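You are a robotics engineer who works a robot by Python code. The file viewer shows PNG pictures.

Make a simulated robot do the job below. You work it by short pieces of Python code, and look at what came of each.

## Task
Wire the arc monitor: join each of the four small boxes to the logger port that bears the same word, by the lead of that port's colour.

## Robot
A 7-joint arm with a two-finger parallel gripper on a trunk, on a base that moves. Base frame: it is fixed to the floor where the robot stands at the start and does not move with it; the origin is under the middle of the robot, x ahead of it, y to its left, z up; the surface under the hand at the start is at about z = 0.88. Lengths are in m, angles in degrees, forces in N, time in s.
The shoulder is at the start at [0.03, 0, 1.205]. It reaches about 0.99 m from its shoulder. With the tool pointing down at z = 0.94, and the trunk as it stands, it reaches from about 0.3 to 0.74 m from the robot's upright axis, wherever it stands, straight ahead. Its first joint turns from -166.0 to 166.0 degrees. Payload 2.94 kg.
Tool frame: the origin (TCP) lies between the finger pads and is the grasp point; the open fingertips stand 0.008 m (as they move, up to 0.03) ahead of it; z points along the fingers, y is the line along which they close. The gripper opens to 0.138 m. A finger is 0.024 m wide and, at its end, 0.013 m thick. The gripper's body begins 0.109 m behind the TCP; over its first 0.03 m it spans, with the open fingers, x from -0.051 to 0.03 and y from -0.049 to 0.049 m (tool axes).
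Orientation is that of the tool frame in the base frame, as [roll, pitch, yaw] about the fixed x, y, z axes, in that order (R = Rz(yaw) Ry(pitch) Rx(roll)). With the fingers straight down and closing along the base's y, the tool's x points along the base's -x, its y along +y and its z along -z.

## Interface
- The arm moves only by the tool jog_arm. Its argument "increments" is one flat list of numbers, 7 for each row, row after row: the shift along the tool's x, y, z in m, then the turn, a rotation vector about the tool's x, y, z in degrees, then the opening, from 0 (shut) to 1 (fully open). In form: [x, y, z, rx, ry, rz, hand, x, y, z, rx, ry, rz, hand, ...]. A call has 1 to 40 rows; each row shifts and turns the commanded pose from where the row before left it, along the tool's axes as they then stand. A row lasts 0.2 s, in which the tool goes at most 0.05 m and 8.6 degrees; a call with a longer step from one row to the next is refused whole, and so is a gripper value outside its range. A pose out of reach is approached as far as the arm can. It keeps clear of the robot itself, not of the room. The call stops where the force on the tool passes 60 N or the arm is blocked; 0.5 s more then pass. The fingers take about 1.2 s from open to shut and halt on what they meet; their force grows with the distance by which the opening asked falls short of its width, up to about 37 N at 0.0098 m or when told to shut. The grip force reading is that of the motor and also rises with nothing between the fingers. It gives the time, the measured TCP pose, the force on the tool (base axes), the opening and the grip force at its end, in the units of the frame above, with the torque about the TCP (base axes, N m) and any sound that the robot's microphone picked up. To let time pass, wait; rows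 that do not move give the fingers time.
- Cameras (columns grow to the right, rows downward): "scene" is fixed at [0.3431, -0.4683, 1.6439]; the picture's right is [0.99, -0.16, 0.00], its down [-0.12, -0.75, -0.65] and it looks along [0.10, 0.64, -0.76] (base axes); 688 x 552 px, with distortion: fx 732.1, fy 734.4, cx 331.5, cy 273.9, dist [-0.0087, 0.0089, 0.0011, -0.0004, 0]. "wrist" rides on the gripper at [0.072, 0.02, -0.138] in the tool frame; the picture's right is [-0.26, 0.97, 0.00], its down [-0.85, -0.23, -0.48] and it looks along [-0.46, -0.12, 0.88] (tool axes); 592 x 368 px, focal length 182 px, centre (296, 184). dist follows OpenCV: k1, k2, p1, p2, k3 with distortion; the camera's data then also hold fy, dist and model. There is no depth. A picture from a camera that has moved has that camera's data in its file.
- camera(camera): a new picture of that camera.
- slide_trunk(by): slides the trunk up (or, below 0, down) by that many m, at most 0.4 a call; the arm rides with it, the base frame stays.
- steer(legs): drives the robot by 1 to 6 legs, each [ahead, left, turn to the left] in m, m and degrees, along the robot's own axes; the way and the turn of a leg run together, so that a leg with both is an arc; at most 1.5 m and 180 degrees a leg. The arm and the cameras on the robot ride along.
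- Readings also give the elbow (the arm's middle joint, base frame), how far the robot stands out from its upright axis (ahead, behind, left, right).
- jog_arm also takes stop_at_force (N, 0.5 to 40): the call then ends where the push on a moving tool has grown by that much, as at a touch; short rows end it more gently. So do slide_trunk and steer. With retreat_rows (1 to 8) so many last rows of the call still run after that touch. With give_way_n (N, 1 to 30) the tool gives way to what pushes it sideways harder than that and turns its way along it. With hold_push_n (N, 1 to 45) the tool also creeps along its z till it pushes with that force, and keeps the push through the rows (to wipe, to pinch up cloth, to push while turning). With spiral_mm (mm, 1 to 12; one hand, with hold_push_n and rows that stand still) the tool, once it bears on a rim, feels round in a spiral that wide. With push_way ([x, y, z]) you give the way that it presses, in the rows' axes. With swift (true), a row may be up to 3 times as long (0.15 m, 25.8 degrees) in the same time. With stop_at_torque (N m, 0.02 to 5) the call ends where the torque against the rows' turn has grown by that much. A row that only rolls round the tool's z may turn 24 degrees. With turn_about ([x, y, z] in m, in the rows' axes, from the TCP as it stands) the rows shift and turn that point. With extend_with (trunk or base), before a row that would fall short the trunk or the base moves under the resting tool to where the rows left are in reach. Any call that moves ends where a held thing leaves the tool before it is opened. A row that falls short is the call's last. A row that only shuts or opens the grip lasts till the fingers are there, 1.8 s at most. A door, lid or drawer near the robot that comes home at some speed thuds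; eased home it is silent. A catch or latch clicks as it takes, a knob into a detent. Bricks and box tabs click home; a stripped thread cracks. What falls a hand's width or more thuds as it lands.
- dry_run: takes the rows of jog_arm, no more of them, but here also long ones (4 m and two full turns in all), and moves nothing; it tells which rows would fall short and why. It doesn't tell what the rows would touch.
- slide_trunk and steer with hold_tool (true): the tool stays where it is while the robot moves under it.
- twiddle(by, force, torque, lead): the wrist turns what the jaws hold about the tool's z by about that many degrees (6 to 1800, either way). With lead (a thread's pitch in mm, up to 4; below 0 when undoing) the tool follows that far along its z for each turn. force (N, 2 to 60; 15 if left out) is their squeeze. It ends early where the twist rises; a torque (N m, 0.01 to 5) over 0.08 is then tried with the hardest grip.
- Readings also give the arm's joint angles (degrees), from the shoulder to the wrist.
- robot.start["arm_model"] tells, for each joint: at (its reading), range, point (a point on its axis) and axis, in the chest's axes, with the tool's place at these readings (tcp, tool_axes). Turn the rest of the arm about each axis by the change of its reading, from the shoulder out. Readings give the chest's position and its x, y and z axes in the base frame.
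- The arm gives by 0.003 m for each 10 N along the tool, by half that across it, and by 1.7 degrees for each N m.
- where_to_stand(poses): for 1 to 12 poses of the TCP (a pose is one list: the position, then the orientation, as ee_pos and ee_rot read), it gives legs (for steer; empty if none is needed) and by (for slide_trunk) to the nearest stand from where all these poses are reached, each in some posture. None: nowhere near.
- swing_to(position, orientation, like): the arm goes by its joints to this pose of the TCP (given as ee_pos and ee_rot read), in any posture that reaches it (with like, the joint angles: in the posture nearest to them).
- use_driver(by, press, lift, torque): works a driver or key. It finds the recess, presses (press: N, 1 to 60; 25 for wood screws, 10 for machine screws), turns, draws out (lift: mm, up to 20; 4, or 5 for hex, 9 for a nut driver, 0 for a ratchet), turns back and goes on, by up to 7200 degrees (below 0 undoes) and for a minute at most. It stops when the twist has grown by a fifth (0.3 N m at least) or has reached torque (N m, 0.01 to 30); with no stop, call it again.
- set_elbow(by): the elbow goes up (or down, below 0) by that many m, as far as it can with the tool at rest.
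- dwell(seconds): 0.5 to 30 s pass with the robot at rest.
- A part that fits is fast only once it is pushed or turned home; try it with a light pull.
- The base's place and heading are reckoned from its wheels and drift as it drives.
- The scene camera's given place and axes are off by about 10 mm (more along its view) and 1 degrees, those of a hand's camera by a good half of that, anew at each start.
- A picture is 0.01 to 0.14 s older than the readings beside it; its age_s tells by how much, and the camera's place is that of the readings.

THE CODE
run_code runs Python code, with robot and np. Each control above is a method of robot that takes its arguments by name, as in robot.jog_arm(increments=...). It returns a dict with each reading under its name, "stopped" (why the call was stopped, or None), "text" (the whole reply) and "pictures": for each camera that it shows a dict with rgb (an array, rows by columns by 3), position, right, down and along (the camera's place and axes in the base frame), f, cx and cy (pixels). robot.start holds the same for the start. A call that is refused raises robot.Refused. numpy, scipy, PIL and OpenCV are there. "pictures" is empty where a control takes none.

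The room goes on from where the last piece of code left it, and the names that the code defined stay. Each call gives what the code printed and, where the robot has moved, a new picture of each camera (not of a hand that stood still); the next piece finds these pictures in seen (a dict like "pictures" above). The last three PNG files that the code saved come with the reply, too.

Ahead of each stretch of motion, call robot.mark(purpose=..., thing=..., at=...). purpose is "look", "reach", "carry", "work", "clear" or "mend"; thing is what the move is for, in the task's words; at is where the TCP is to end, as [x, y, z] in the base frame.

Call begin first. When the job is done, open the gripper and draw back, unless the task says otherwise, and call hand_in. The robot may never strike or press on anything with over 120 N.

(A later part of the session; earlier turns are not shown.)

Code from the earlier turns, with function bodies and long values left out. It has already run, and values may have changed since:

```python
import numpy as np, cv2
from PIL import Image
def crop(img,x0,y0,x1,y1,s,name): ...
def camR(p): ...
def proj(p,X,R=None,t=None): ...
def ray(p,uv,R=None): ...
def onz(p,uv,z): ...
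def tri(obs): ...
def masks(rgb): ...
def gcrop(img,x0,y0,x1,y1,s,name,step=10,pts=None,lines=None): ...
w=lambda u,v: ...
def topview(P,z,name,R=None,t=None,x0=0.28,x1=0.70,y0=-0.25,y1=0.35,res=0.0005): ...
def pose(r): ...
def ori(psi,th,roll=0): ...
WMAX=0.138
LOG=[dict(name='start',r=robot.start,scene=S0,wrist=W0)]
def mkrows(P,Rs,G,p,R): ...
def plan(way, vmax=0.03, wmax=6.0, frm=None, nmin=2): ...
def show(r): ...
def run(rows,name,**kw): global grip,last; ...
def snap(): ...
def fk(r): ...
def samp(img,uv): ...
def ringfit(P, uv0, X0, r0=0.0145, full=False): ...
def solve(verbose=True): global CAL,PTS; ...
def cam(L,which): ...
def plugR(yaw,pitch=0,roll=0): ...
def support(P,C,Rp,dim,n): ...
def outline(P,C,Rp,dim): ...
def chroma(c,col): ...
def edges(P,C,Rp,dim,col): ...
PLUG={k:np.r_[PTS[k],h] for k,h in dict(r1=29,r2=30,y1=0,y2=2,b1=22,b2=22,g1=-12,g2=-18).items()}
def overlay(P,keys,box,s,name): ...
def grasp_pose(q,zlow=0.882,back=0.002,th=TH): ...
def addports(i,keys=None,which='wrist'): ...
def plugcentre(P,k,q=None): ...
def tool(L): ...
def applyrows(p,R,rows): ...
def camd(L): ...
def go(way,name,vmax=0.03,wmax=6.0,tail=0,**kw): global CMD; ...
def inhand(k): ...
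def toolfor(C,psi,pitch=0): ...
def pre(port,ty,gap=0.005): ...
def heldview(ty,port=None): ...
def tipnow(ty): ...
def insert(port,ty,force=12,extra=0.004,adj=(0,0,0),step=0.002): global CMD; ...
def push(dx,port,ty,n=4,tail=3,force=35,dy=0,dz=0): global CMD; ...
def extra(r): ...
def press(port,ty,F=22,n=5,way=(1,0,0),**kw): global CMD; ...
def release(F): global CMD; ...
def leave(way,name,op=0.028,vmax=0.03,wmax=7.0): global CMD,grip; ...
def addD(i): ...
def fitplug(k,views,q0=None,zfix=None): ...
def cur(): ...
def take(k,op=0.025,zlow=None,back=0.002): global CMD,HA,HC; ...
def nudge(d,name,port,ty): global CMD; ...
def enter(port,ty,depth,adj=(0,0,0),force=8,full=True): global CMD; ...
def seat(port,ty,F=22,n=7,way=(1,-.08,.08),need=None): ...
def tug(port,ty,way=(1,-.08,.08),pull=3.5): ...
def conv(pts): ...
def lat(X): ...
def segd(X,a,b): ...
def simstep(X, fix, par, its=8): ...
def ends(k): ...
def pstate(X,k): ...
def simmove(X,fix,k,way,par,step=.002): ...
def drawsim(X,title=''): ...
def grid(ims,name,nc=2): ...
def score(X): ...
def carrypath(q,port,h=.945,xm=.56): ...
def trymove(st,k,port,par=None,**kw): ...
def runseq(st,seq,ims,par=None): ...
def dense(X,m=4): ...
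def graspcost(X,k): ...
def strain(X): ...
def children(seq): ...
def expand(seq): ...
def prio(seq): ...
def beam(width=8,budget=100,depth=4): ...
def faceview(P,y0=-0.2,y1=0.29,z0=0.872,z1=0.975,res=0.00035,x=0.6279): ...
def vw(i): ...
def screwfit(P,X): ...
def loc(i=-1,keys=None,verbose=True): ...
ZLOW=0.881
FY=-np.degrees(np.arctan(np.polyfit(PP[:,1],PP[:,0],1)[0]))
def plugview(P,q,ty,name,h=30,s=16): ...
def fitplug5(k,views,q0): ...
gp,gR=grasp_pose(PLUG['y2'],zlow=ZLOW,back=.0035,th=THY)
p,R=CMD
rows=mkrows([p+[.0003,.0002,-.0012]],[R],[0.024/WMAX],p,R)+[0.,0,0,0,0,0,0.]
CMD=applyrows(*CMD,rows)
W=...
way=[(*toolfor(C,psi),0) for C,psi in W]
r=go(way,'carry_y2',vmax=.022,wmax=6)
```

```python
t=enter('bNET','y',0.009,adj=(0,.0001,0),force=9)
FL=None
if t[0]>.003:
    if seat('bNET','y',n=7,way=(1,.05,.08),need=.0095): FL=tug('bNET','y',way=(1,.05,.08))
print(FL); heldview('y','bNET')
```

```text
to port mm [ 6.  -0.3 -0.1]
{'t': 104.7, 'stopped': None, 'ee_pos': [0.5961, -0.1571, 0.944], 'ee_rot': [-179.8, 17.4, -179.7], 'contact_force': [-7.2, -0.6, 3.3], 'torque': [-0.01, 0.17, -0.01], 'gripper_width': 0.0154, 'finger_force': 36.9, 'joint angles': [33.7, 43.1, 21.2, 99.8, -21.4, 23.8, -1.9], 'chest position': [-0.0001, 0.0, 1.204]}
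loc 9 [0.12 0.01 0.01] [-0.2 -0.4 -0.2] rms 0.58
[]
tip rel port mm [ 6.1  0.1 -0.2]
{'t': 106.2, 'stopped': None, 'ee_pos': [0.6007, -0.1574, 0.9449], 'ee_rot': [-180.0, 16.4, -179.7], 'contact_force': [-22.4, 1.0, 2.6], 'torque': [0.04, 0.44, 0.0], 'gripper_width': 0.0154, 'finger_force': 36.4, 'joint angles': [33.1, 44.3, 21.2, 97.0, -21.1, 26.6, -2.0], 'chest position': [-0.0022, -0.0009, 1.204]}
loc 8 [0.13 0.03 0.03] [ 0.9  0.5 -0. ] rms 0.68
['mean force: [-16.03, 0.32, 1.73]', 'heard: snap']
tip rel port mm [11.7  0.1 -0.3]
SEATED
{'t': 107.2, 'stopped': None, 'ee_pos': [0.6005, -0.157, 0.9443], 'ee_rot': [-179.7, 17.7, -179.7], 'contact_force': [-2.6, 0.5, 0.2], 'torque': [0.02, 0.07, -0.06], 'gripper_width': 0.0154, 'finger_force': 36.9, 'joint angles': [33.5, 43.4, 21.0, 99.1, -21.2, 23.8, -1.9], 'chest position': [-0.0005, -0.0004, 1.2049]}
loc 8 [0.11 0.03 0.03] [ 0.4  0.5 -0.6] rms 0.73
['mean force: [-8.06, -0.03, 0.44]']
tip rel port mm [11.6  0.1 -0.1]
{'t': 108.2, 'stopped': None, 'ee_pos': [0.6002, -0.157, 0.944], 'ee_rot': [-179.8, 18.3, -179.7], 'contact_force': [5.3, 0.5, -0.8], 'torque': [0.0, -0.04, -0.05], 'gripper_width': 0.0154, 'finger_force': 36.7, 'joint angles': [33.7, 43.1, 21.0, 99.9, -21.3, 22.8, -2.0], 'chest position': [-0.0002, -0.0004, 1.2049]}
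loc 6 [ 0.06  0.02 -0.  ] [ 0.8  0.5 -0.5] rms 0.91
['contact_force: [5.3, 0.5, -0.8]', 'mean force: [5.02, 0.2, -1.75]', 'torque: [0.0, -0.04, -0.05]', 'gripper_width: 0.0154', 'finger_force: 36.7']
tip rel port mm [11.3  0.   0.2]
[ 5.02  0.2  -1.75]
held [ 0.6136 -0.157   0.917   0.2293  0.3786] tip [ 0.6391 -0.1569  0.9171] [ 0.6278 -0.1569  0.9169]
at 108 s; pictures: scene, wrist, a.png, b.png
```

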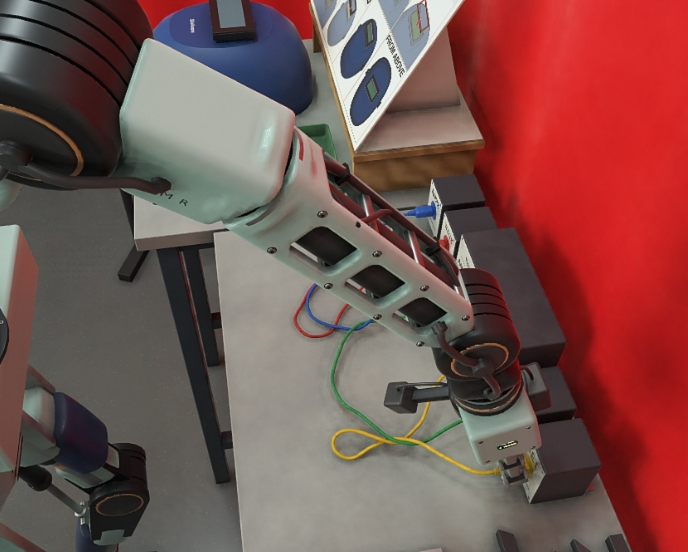

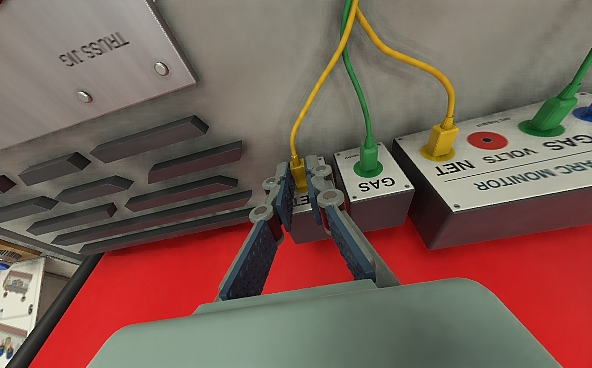

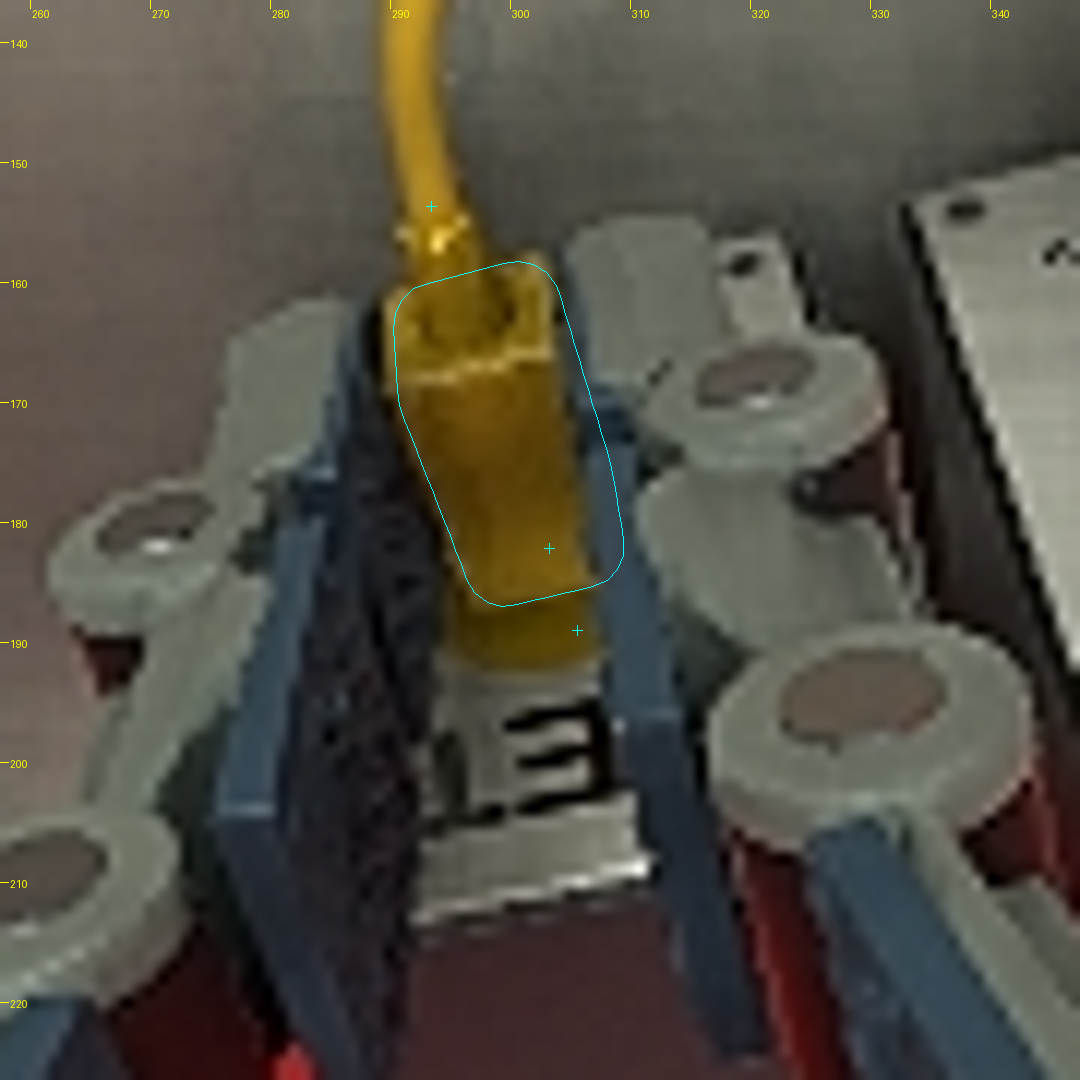

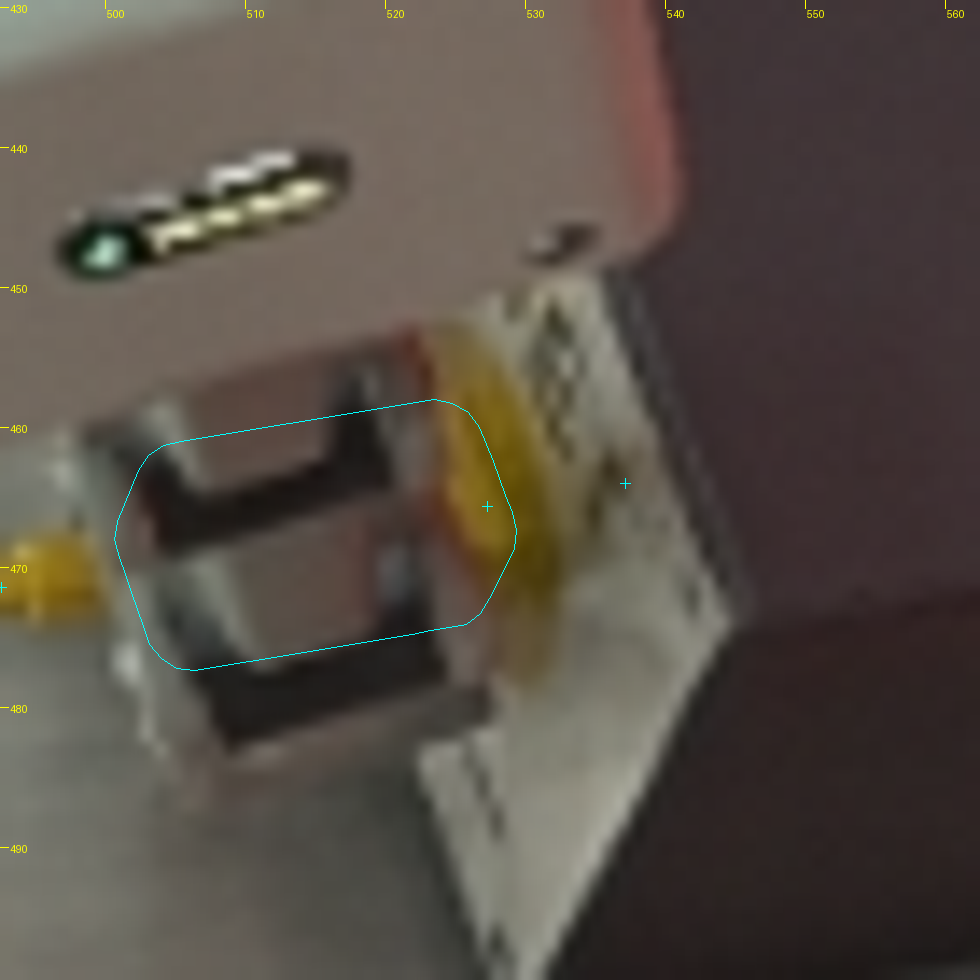

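```python
q0=np.array([0.535,0.25,0.8864,35.])
Ws=[camd(LOG[i]) for i in (36,40,48,50)]
for P in Ws: print(proj(P,q0[:3]).round(1))
Sd=cam(LOG[28],'scene'); print(proj(Sd,q0[:3]))
ims=[]
for P in Ws:
    u,v=proj(P,q0[:3])[0].astype(int); 
    ims.append(gcrop(P['rgb'],max(u-70,0),max(v-90,0),min(u+70,592),v+60,4,None,step=20,pts=proj(P,q0[:3])))
M=Image.new('RGB',(1120,1200))
for j,im in enumerate(ims): M.paste(im,((j%2)*560,(j//2)*600))
M.save('a.png')
ims=[]
for i in (34,42,47,55):
    P=cam(LOG[i],'scene'); u,v=proj(P,q0[:3])[0].astype(int)
    ims.append(gcrop(P['rgb'],u-70,v-50,u+70,v+100,4,None,step=20,pts=proj(P,q0[:3])))
M=Image.new('RGB',(1120,1200))
for j,im in enumerate(ims): M.paste(im,((j%2)*560,(j//2)*600))
M.save('b.png')
```

```text
[[507.1  37.9]]
[[518.4   5.2]]
[[482.6 164. ]]
[[495.1 173.4]]
[[368.466903   228.60173861]]
at 108 s; pictures: a.png, b.png
```

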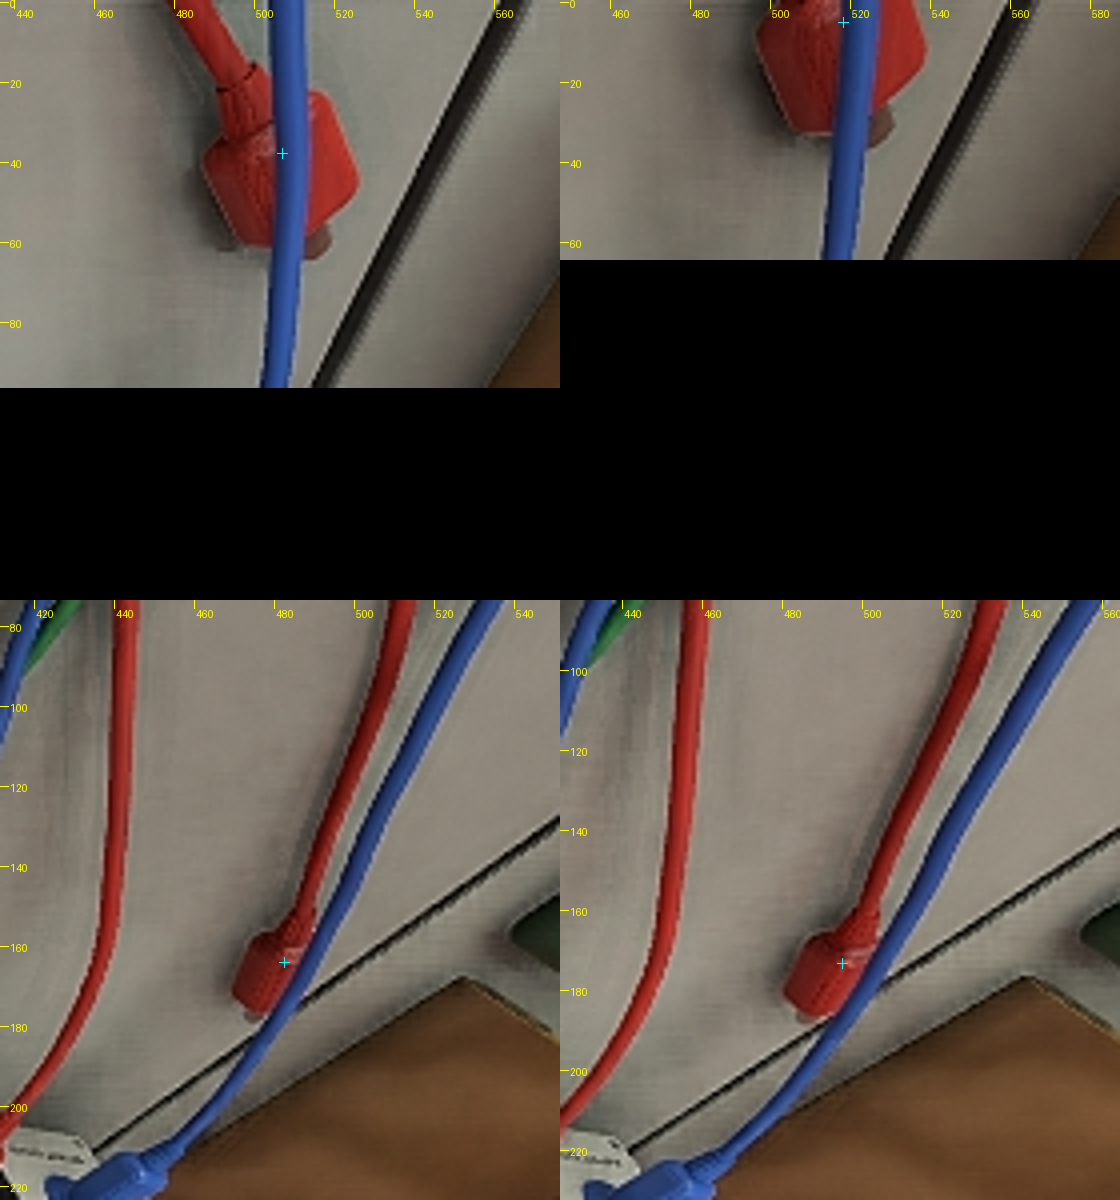

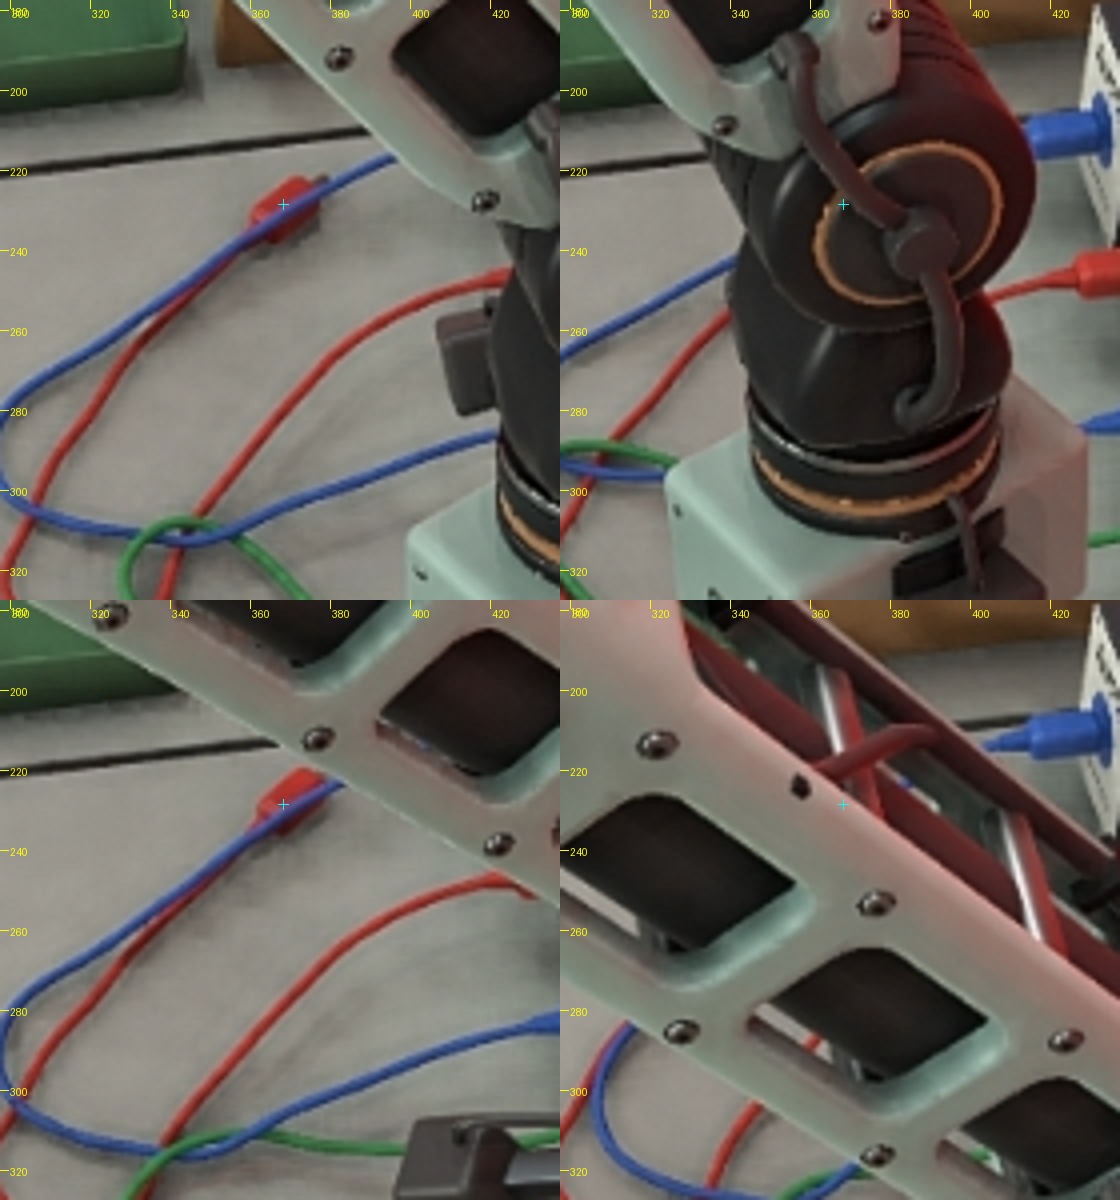

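```python
for i in (28,34,35,36,40,41,42,43,47,48,49,50):
    P=cam(LOG[i],'scene'); u,v=proj(P,q0[:3])[0].astype(int)
    im=P['rgb'][v-12:v+12,u-14:u+16].astype(float)
    m=(im[...,0]>110)&(im[...,0]>1.9*im[...,1])
    print(i,LOG[i]['r']['t'],m.sum())
qa=fitplug('r1',[camd(LOG[50])],[0.538,0.253,0.8864,35.])
qb=fitplug('r1',[camd(LOG[48])],[0.538,0.253,0.8864,35.])
qc=fitplug('r1',[camd(LOG[36])],[0.535,0.25,0.8864,35.])
qd=fitplug('r1',[cam(LOG[34],'scene')],[0.535,0.25,0.8864,35.])
qe=fitplug('r1',[cam(LOG[47],'scene')],[0.538,0.253,0.8864,35.])
M=Image.new('RGB',(1200,1200))
for j,(P,q) in enumerate([(camd(LOG[50]),qa),(camd(LOG[36]),qc),(cam(LOG[34],'scene'),qd),(cam(LOG[47],'scene'),qe)]):
    M.paste(plugview(P,q,'r',None,h=30,s=10),((j%2)*600,(j//2)*600))
M.save('a.png')
```

```text
28 54.3 0
34 66.7 63
35 68.7 64
36 72.6 20
40 78.3 18
41 82.5 0
42 84.6 0
43 88.3 29
47 93.9 82
48 97.2 15
49 98.5 0
50 99.4 0
r1 [ 0.5381  0.2512  0.8864 32.3267] rms 0.51 [38]
r1 [ 0.5379  0.251   0.8864 32.5836] rms 0.37 [33]
r1 [ 0.5383  0.2515  0.8864 34.9784] rms 0.51 [33]
r1 [ 0.5357  0.2478  0.8864 21.734 ] rms 0.66 [38]
r1 [ 0.5378  0.2514  0.8864 38.7669] rms 0.26 [30]
at 108 s; pictures: a.png
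```

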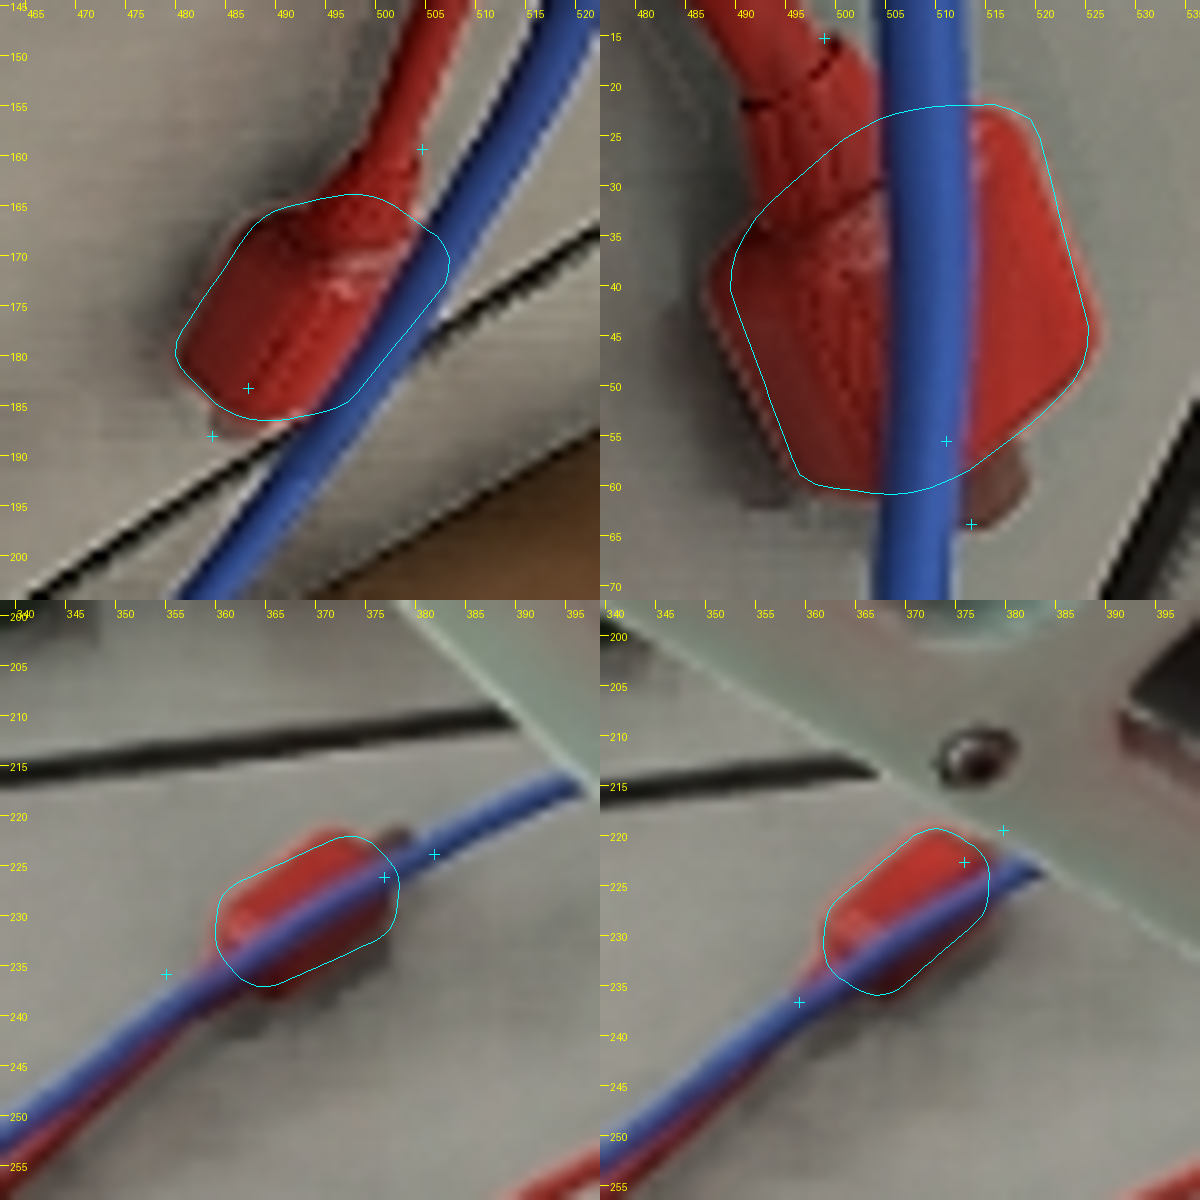

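```python
from scipy import ndimage as ndi
def bluemask(P):
    im=P['rgb'].astype(float); return (im[...,2]>1.35*im[...,0])&(im[...,2]>70)&(im[...,2]>1.2*im[...,1])
def ridge(P):
    m=bluemask(P); d=ndi.distance_transform_edt(m)-ndi.distance_transform_edt(~m); return ndi.gaussian_filter(d,.7)
views=[camd(LOG[50]),camd(LOG[48]),camd(LOG[36]),camd(LOG[40]),cam(LOG[47],'scene'),cam(LOG[43],'scene')]
Rg=[ridge(P) for P in views]
BL=[]
for x in np.arange(0.44,0.59,0.01):
    ys=np.arange(0.17,0.28,0.0005); zs=np.arange(0.88,0.93,0.0005); Y,Z=np.meshgrid(ys,zs,indexing='ij')
    X=np.c_[np.full(Y.size,x),Y.ravel(),Z.ravel()]; sc=np.zeros(Y.size); n=0
    for P,g in zip(views[:5],Rg[:5]):
        uv=proj(P,X); v=ndi.map_coordinates(g,[uv[:,1],uv[:,0]],order=1,cval=-3,mode='constant'); sc+=np.maximum(v,-3)
    j=sc.argmax(); BL.append(X[j]); print(X[j].round(4),sc[j].round(1))
BL=np.array(BL)
q=np.array([0.538,0.2515,0.8864,38.]); h=np.array([np.cos(np.radians(q[3])),np.sin(np.radians(q[3])),0]); l=np.array([-h[1],h[0],0])
print(np.c_[(BL-q[:3])@h,(BL-q[:3])@l,BL[:,2]].round(4))
```

```text
[0.44   0.1795 0.89  ] -0.0
[0.45   0.1835 0.8915] -0.1
[0.46   0.1885 0.893 ] -0.1
[0.47  0.196 0.893] -0.4
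[0.48   0.201  0.8955] -1.1
[0.49   0.206  0.8975] -1.4
[0.5    0.2125 0.8995] -1.0
[0.51  0.236 0.891] 0.8
[0.52  0.239 0.894] 0.6
[0.53   0.2365 0.902 ] 6.0
[0.54  0.239 0.904] 7.9
[0.55   0.2395 0.9075] 9.6
[0.56   0.24   0.9115] 6.6
[0.57  0.241 0.914] 6.2
[0.58   0.241  0.9165] 5.0
[[-1.216e-01  3.600e-03  8.900e-01]
 [-1.112e-01  6.000e-04  8.915e-01]
 [-1.003e-01 -1.600e-03  8.930e-01]
 [-8.780e-02 -1.900e-03  8.930e-01]
 [-7.680e-02 -4.100e-03  8.955e-01]
 [-6.580e-02 -6.300e-03  8.975e-01]
 [-5.400e-02 -7.300e-03  8.995e-01]
 [-3.160e-02  5.000e-03  8.910e-01]
 [-2.190e-02  1.200e-03  8.940e-01]
 [-1.550e-02 -6.900e-03  9.020e-01]
 [-6.100e-03 -1.110e-02  9.040e-01]
 [ 2.100e-03 -1.680e-02  9.075e-01]
 [ 1.030e-02 -2.260e-02  9.115e-01]
 [ 1.880e-02 -2.800e-02  9.140e-01]
 [ 2.660e-02 -3.410e-02  9.165e-01]]
at 108 s; pictures: none, as the robot has not moved
```

```python
for views in ([camd(LOG[50]),camd(LOG[48]),cam(LOG[47],'scene')],[camd(LOG[36]),camd(LOG[40]),cam(LOG[34],'scene')]):
    Rg=[ridge(P) for P in views]; BL=[]
    for x in np.arange(0.47,0.59,0.01):
        ys=np.arange(0.17,0.28,0.0005); zs=np.arange(0.88,0.93,0.0005); Y,Z=np.meshgrid(ys,zs,indexing='ij')
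        X=np.c_[np.full(Y.size,x),Y.ravel(),Z.ravel()]; sc=np.zeros(Y.size); n=0
        for P,g in zip(views,Rg):
            uv=proj(P,X); v=ndi.map_coordinates(g,[uv[:,1],uv[:,0]],order=1,cval=-3,mode='constant'); sc+=np.maximum(v,-3)
        j=sc.argmax(); BL.append(np.r_[X[j],sc[j]])
    BL=np.array(BL); np.set_printoptions(suppress=True)
    print(np.c_[BL,(BL[:,:3]-q[:3])@h,(BL[:,:3]-q[:3])@l].round(4))
topview(cam(LOG[47],'scene'),0.895,'a.png',x0=.36,x1=.70,y0=0.0,y1=.42)
topview(cam(LOG[0],'scene'),0.885,'b.png',x0=.36,x1=.70,y0=0.0,y1=.42)
for i,L in enumerate(LOG[:26]): print(i,L['name'],L['r']['ee_pos'],L['r']['ee_rot'],L['r']['elbow'] if 'elbow' in L['r'] else '')
```

```text
[[ 0.47    0.196   0.893   5.607  -0.0878 -0.0019]
 [ 0.48    0.201   0.8955  4.8538 -0.0768 -0.0041]
 [ 0.49    0.206   0.8975  4.6317 -0.0658 -0.0063]
 [ 0.5     0.2125  0.8995  5.0378 -0.054  -0.0073]
 [ 0.51    0.2185  0.9015  4.8273 -0.0424 -0.0088]
 [ 0.52    0.222   0.9045  3.9447 -0.0323 -0.0122]
 [ 0.53    0.2255  0.9075  4.2356 -0.0223 -0.0156]
 [ 0.54    0.2305  0.909   3.7317 -0.0114 -0.0178]
 [ 0.55    0.2335  0.9115  3.6729 -0.0016 -0.0216]
 [ 0.56    0.2265  0.9195  0.3525  0.0019 -0.0332]
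 [ 0.57    0.2345  0.9175  0.629   0.0148 -0.0331]
 [ 0.58    0.2145  0.93    1.0398  0.0103 -0.055 ]]
[[ 0.47    0.204   0.8825 -4.8551 -0.0828  0.0044]
 [ 0.48    0.2025  0.895  -4.858  -0.0759 -0.0029]
 [ 0.49    0.2045  0.9015 -4.9395 -0.0668 -0.0075]
 [ 0.5     0.2125  0.8995 -4.8797 -0.054  -0.0073]
 [ 0.51    0.2145  0.9175 -1.2364 -0.0448 -0.0119]
 [ 0.52    0.2505  0.88   -2.1335 -0.0148  0.0103]
 [ 0.53    0.231   0.909   5.035  -0.0189 -0.0112]
 [ 0.54    0.217   0.929   7.2401 -0.0197 -0.0284]
 [ 0.55    0.236   0.912   7.152  -0.0001 -0.0196]
 [ 0.56    0.239   0.9125  7.3683  0.0096 -0.0234]
 [ 0.57    0.2585  0.8945  7.1763  0.0295 -0.0142]
 [ 0.58    0.272   0.883   4.8024  0.0457 -0.0097]]
0 start [0.3787, 0.1517, 1.2384] [-180.0, 0.0, -180.0] [0.0598, 0.0131, 1.5661]
1 hov_r2 [0.4772, 0.1483, 0.9971] [-180.0, 12.1, -150.0] [0.2191, -0.0193, 1.5096]
2 pre_r2 [0.5073, 0.1537, 0.9324] [179.7, 8.9, -149.7] [0.2847, -0.0057, 1.465]
3 down_r2 [0.5084, 0.1555, 0.9125] [179.7, 8.9, -149.7] [0.2915, 0.0011, 1.4535]
4 grip_r2 [0.5084, 0.1555, 0.9125] [179.7, 8.9, -149.7] [0.2915, 0.0011, 1.4535]
5 pre_bVOLTS [0.595, 0.1748, 0.9416] [-180.0, 9.3, -179.8] [0.3104, 0.0422, 1.4289]
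6 ins_bVOLTS [0.6059, 0.1745, 0.9428] [-179.6, 8.6, -179.9] [0.316, 0.0431, 1.4222]
7 push_bVOLTS [0.6059, 0.1748, 0.9428] [-179.1, 8.6, -179.9] [0.3167, 0.0484, 1.4195]
8 press_bVOLTS [0.6085, 0.175, 0.9431] [-179.2, 7.5, -179.8] [0.3233, 0.047, 1.4134]
9 press_bVOLTS [0.608, 0.175, 0.9426] [-179.4, 9.0, 179.9] [0.3155, 0.0485, 1.4179]
10 push_bVOLTS [0.6087, 0.1764, 0.9427] [-179.5, 9.3, -180.0] [0.3128, 0.0498, 1.422]
11 pre_b1 [0.5375, -0.008, 0.9291] [179.5, 9.1, -157.8] [0.2706, -0.0832, 1.4587]
12 grip_b1 [0.5374, -0.0072, 0.912] [-179.8, 9.0, -156.4] [0.2828, -0.0844, 1.4528]
13 pre_bAMPS [0.5958, 0.243, 0.9405] [-179.5, 9.3, -179.7] [0.3146, 0.0875, 1.4117]
14 al_bAMPS [0.5965, 0.2432, 0.9433] [-179.8, 8.9, -179.6] [0.314, 0.086, 1.4117]
15 ins_bAMPS [0.603, 0.2424, 0.9418] [-179.7, 8.4, -179.4] [0.3194, 0.0839, 1.4054]
16 press_bAMPS [0.6084, 0.2431, 0.9438] [-179.7, 7.4, -179.7] [0.3237, 0.0808, 1.3942]
17 press_bAMPS [0.6079, 0.243, 0.9433] [-179.8, 8.7, -179.5] [0.3222, 0.0858, 1.405]
18 push_bAMPS [0.6083, 0.2421, 0.9417] [-179.7, 9.1, -179.7] [0.3188, 0.0851, 1.4058]
19 pre_b2 [0.5823, -0.0431, 0.9301] [180.0, 9.0, 139.6] [0.3001, -0.0213, 1.4451]
20 grip_b2 [0.5823, -0.0453, 0.9131] [-180.0, 8.9, 139.0] [0.3071, -0.0186, 1.4346]
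21 pre_lAMPS [0.5933, 0.1078, 0.9427] [179.9, 8.9, -179.8] [0.3038, 0.0064, 1.4426]
22 ins_lAMPS [0.6008, 0.1091, 0.9444] [-179.9, 8.5, -180.0] [0.3087, 0.0089, 1.4358]
23 press_lAMPS [0.6063, 0.1095, 0.9437] [-179.6, 7.4, -179.8] [0.3157, 0.0099, 1.425]
24 press_lAMPS [0.6063, 0.1094, 0.9448] [-179.9, 8.8, -180.0] [0.3099, 0.0099, 1.4334]
25 push_lAMPS [0.6062, 0.1095, 0.9447] [-179.8, 9.1, -179.9] [0.3081, 0.0135, 1.4325]
at 108 s; pictures: a.png, b.png
```

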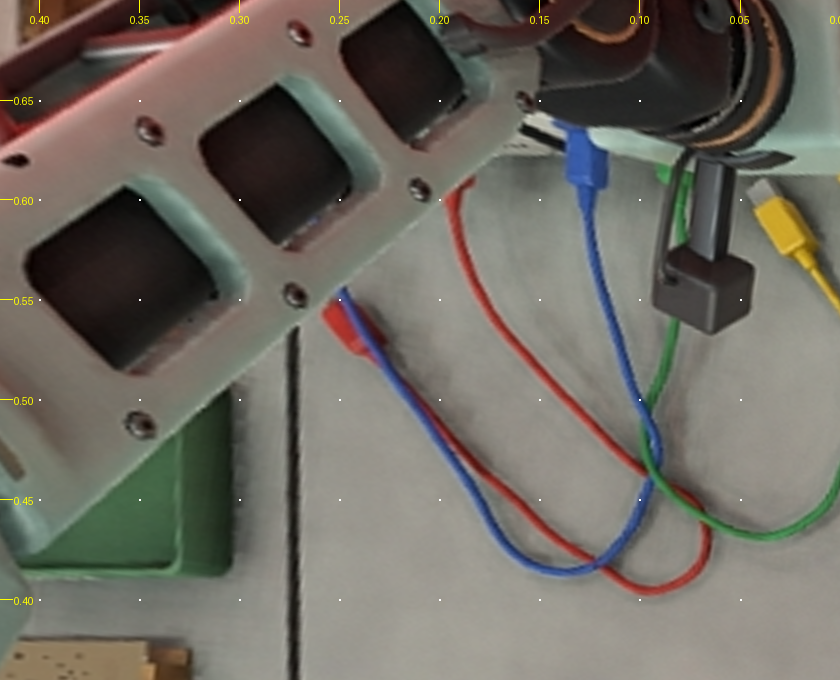

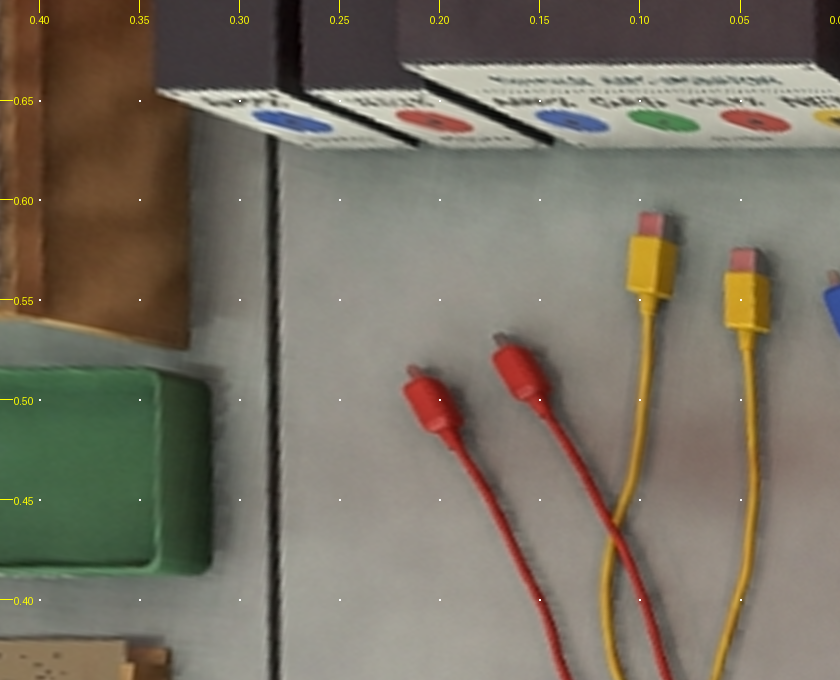

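```python
PLUG['r1']=np.array([0.538,0.2515,0.8864,38.])
gp,gR=grasp_pose(PLUG['r1'],zlow=ZLOW,back=.002)
g=0.025/WMAX
hov=gp+0.013*l+[0,0,0.043]-0.004*h
way=[(np.array([0.578,-0.12,0.992]),ori(4,16),g),(np.array([0.545,0.08,1.005]),ori(22,12),g),(hov+[0.002,-0.03,0.028],ori(36,9),g),(hov,gR,g)]
release(FL)
robot.mark(purpose='reach',thing='the free end of the red lead',at=gp.tolist())
r=leave(way,'pre_r1',vmax=.035,wmax=7)
Wd=camd(LOG[-1]); Sd=cam(LOG[-1],'scene')
qn=fitplug('r1',[Wd],PLUG['r1'])
plugview(Wd,qn,'r','a.png',h=45,s=12)
```

```text
{'t': 113.3, 'stopped': None, 'ee_pos': [0.5229, 0.2556, 0.9566], 'ee_rot': [179.4, 8.8, -142.2], 'contact_force': [-0.3, -0.2, 0.0], 'torque': [0.0, -0.02, -0.01], 'gripper_width': 0.0243, 'finger_force': 0.2, 'joint angles': [-5.4, 42.8, 28.5, 98.5, -28.3, 36.9, 9.9], 'chest position': [-0.0001, 0.0005, 1.2041]}
loc 8 [ 0.01  0.01 -0.  ] [-0.3  0.3 -0.2] rms 0.29
[]
rows 19 at [0.5218 0.2554 0.9569] err mm [0.2 0.3 1.4] deg [ 0.31  0.52 -0.12]
r1 [ 0.538   0.2513  0.8864 39.5837] rms 0.21 [50]
at 113 s; pictures: scene, wrist, a.png
```

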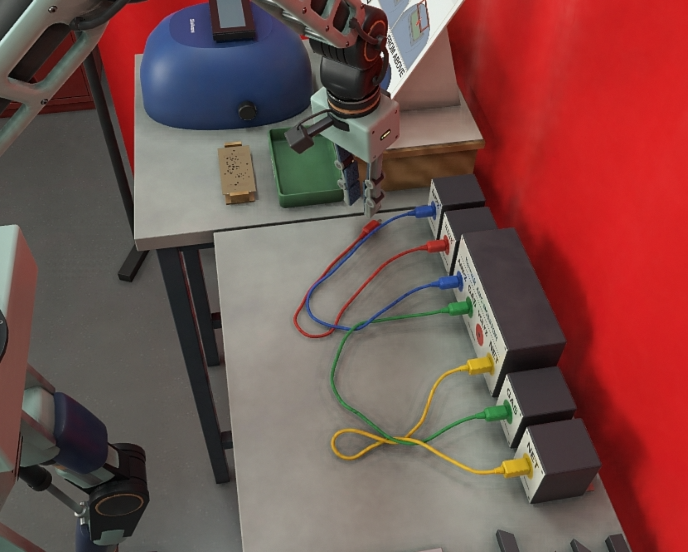

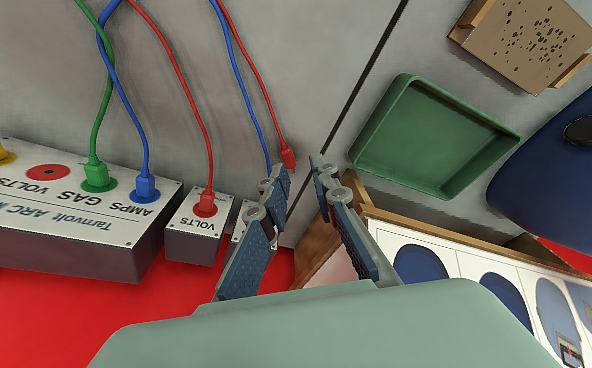

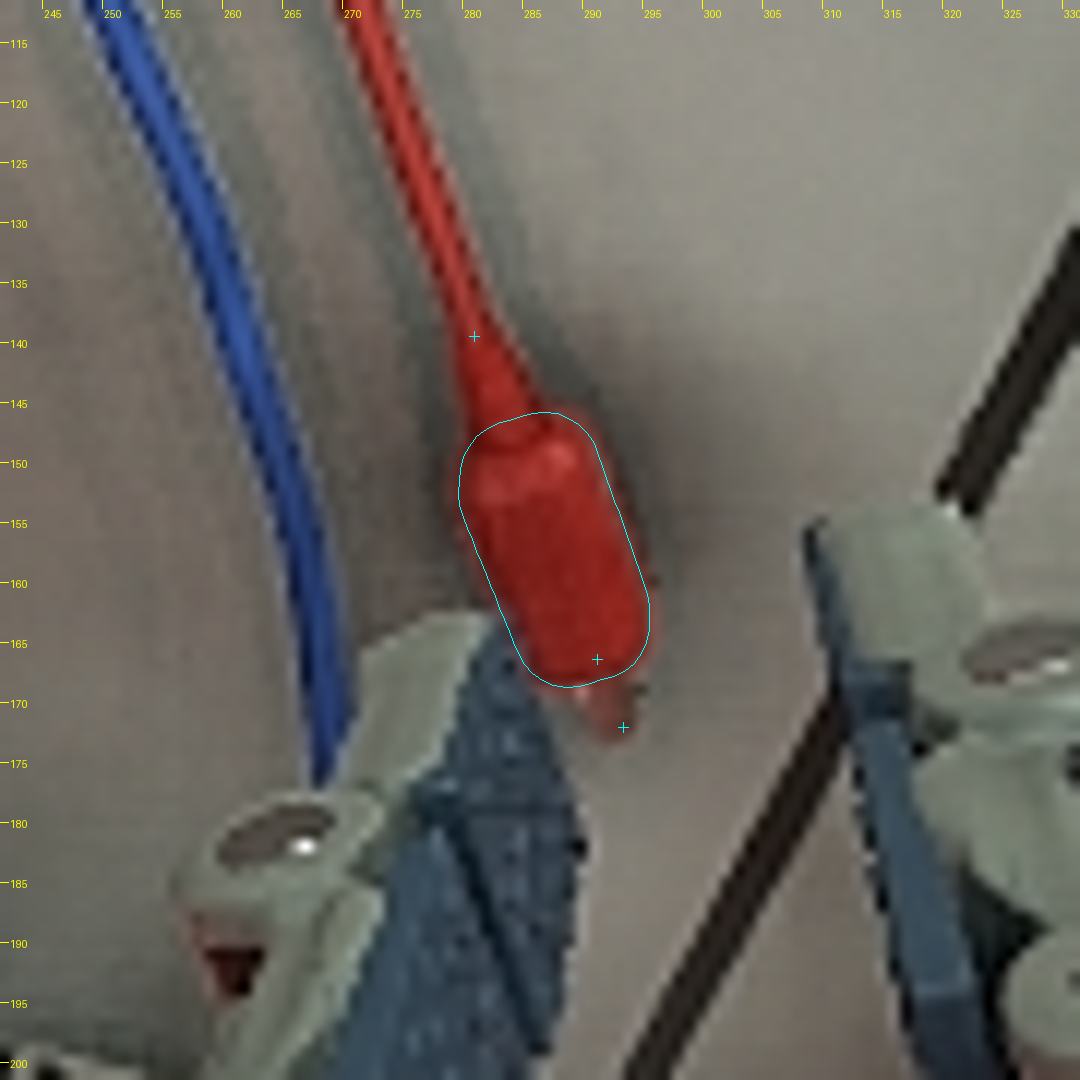

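```python
qn=fitplug('r1',[Wd,Sd],qn); q5=fitplug5('r1',[Wd,Sd,camd(LOG[50])],qn)
views=[Wd,Sd]
Rg=[ridge(P) for P in views]; BL=[]
for x in np.arange(0.48,0.58,0.01):
    ys=np.arange(0.17,0.28,0.0005); zs=np.arange(0.88,0.93,0.0005); Y,Z=np.meshgrid(ys,zs,indexing='ij')
    X=np.c_[np.full(Y.size,x),Y.ravel(),Z.ravel()]; sc=np.zeros(Y.size); n=0
    for P,g_ in zip(views,Rg):
        uv=proj(P,X); v=ndi.map_coordinates(g_,[uv[:,1],uv[:,0]],order=1,cval=-3,mode='constant'); sc+=np.maximum(v,-3)
    j=sc.argmax(); BL.append(np.r_[X[j],sc[j]])
BL=np.array(BL)
print(np.c_[BL,(BL[:,:3]-qn[:3])@h,(BL[:,:3]-qn[:3])@l].round(4))
plugview(Sd,q5,'r','a.png',h=35,s=14); plugview(Wd,q5,'r','b.png',h=30,s=16)
# clearance to the sign
def ray(P,uv):
    from scipy.optimize import least_squares
    return None
for X in ([.525,.32,.88],[.525,.32,.93],[.53,.325,.94],[.66,.325,1.15],[.56,.325,1.0]): print(X,proj(Sd,np.array(X)).round(0),proj(Wd,np.array(X)).round(0))
```

```text
r1 [ 0.5379  0.2512  0.8866 39.2971] rms 0.32 [51, 35]
r1 [ 0.5381  0.2513  0.8866 38.2173 -2.1275  0.0648 -0.0093  0.2633] 0.33
[[ 0.48    0.184   0.8945  3.5532 -0.087  -0.0173]
 [ 0.49    0.1915  0.897   3.7446 -0.0746 -0.0176]
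 [ 0.5     0.199   0.8995  3.4367 -0.0621 -0.0178]
 [ 0.51    0.208   0.9005  3.3301 -0.0486 -0.0169]
 [ 0.52    0.215   0.902   3.2499 -0.0364 -0.0175]
 [ 0.53    0.2215  0.9035  2.2487 -0.0246 -0.0186]
 [ 0.54    0.2285  0.907   2.3625 -0.0124 -0.0192]
 [ 0.55    0.233   0.909   3.0134 -0.0017 -0.0218]
 [ 0.56    0.2345  0.892  -1.4127  0.0071 -0.0268]
 [ 0.57    0.2495  0.9055 -1.3364  0.0242 -0.0211]]
[0.525, 0.32, 0.88] [[353. 200.]] [[340. 164.]]
[0.525, 0.32, 0.93] [[354. 175.]] [[351. 187.]]
[0.53, 0.325, 0.94] [[357. 167.]] [[355. 198.]]
[0.66, 0.325, 1.15] [[463.  32.]] [[335. 629.]]
[0.56, 0.325, 1.0] [[379. 133.]] [[356. 266.]]
at 113 s; pictures: a.png, b.png
```

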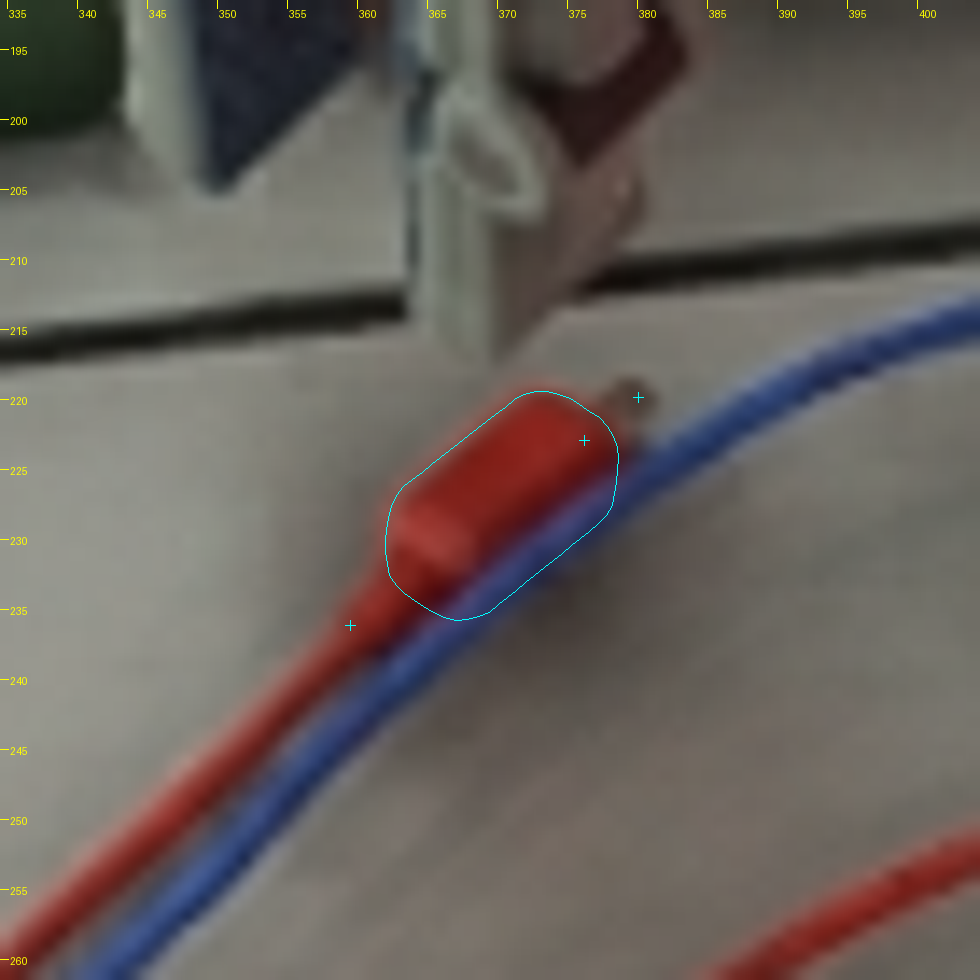

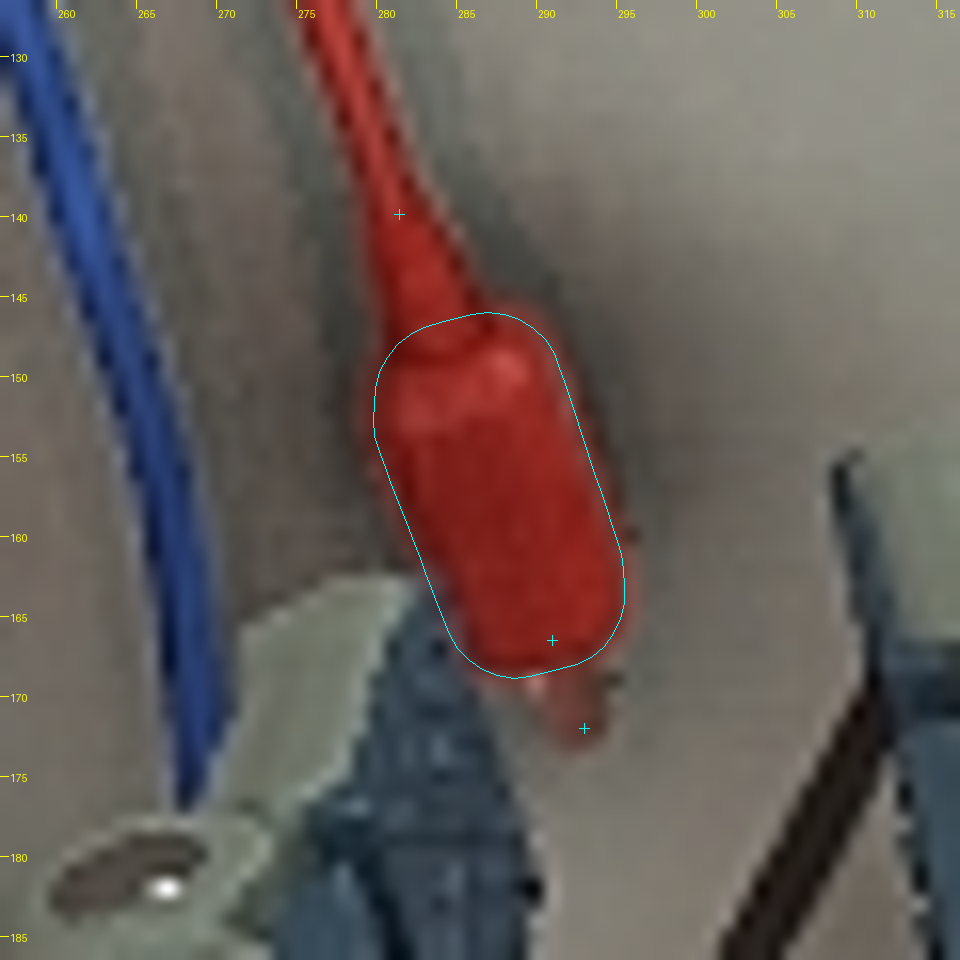

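```python
PLUG['r1']=np.array([0.5380,0.2513,0.8865,38.3])
gp,gR=grasp_pose(PLUG['r1'],zlow=ZLOW,back=.002)
g=0.025/WMAX
way=[(gp+0.012*l+[0,0,0.021]-.002*h,gR,g),(gp+0.008*l+[0,0,0.0175]-.001*h,gR,g),(gp+0.000*l+[0,0,0.0155],gR,g),(gp+[0,0,.009],gR,g),(gp+[0,0,-.0003],gR,g)]
CMD=cur()
r=go(way,'down_r1',vmax=.006,tail=1,stop_at_force=6); extra(r)
HC,HA=inhand('r1'); heldview('r')
```

```text
{'t': 116.4, 'stopped': None, 'ee_pos': [0.5335, 0.2469, 0.9129], 'ee_rot': [180.0, 8.9, -141.8], 'contact_force': [0.0, -0.3, -0.7], 'torque': [-0.01, 0.01, 0.0], 'gripper_width': 0.0243, 'finger_force': 0.0, 'joint angles': [-6.1, 48.0, 26.1, 97.2, -32.1, 33.1, 10.8], 'chest position': [-0.0, 0.0004, 1.2044]}
Traceback (most recent call last):
  File "code77", line 6, in <module>
    r=go(way,'down_r1',vmax=.006,tail=1,stop_at_force=6); extra(r)
  File "code15", line 28, in go
    rows=plan(way,vmax,wmax,frm=CMD)+[0.,0,0,0,0,0,float(way[-1][2])]*tail; r=run(rows,name,**kw); snap(); loc()
                                                                                                           ~~~^^
  File "code52", line 10, in loc
    o=ringfit(P,uv,PTS[k])
  File "code8", line 11, in ringfit
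    v=ray(P,uv)[0]; C=t+v*np.linalg.norm(X0-t)
      ~~~~~~~~~^^^
TypeError: 'NoneType' object is not subscriptable
at 116 s; pictures: scene, wrist
```

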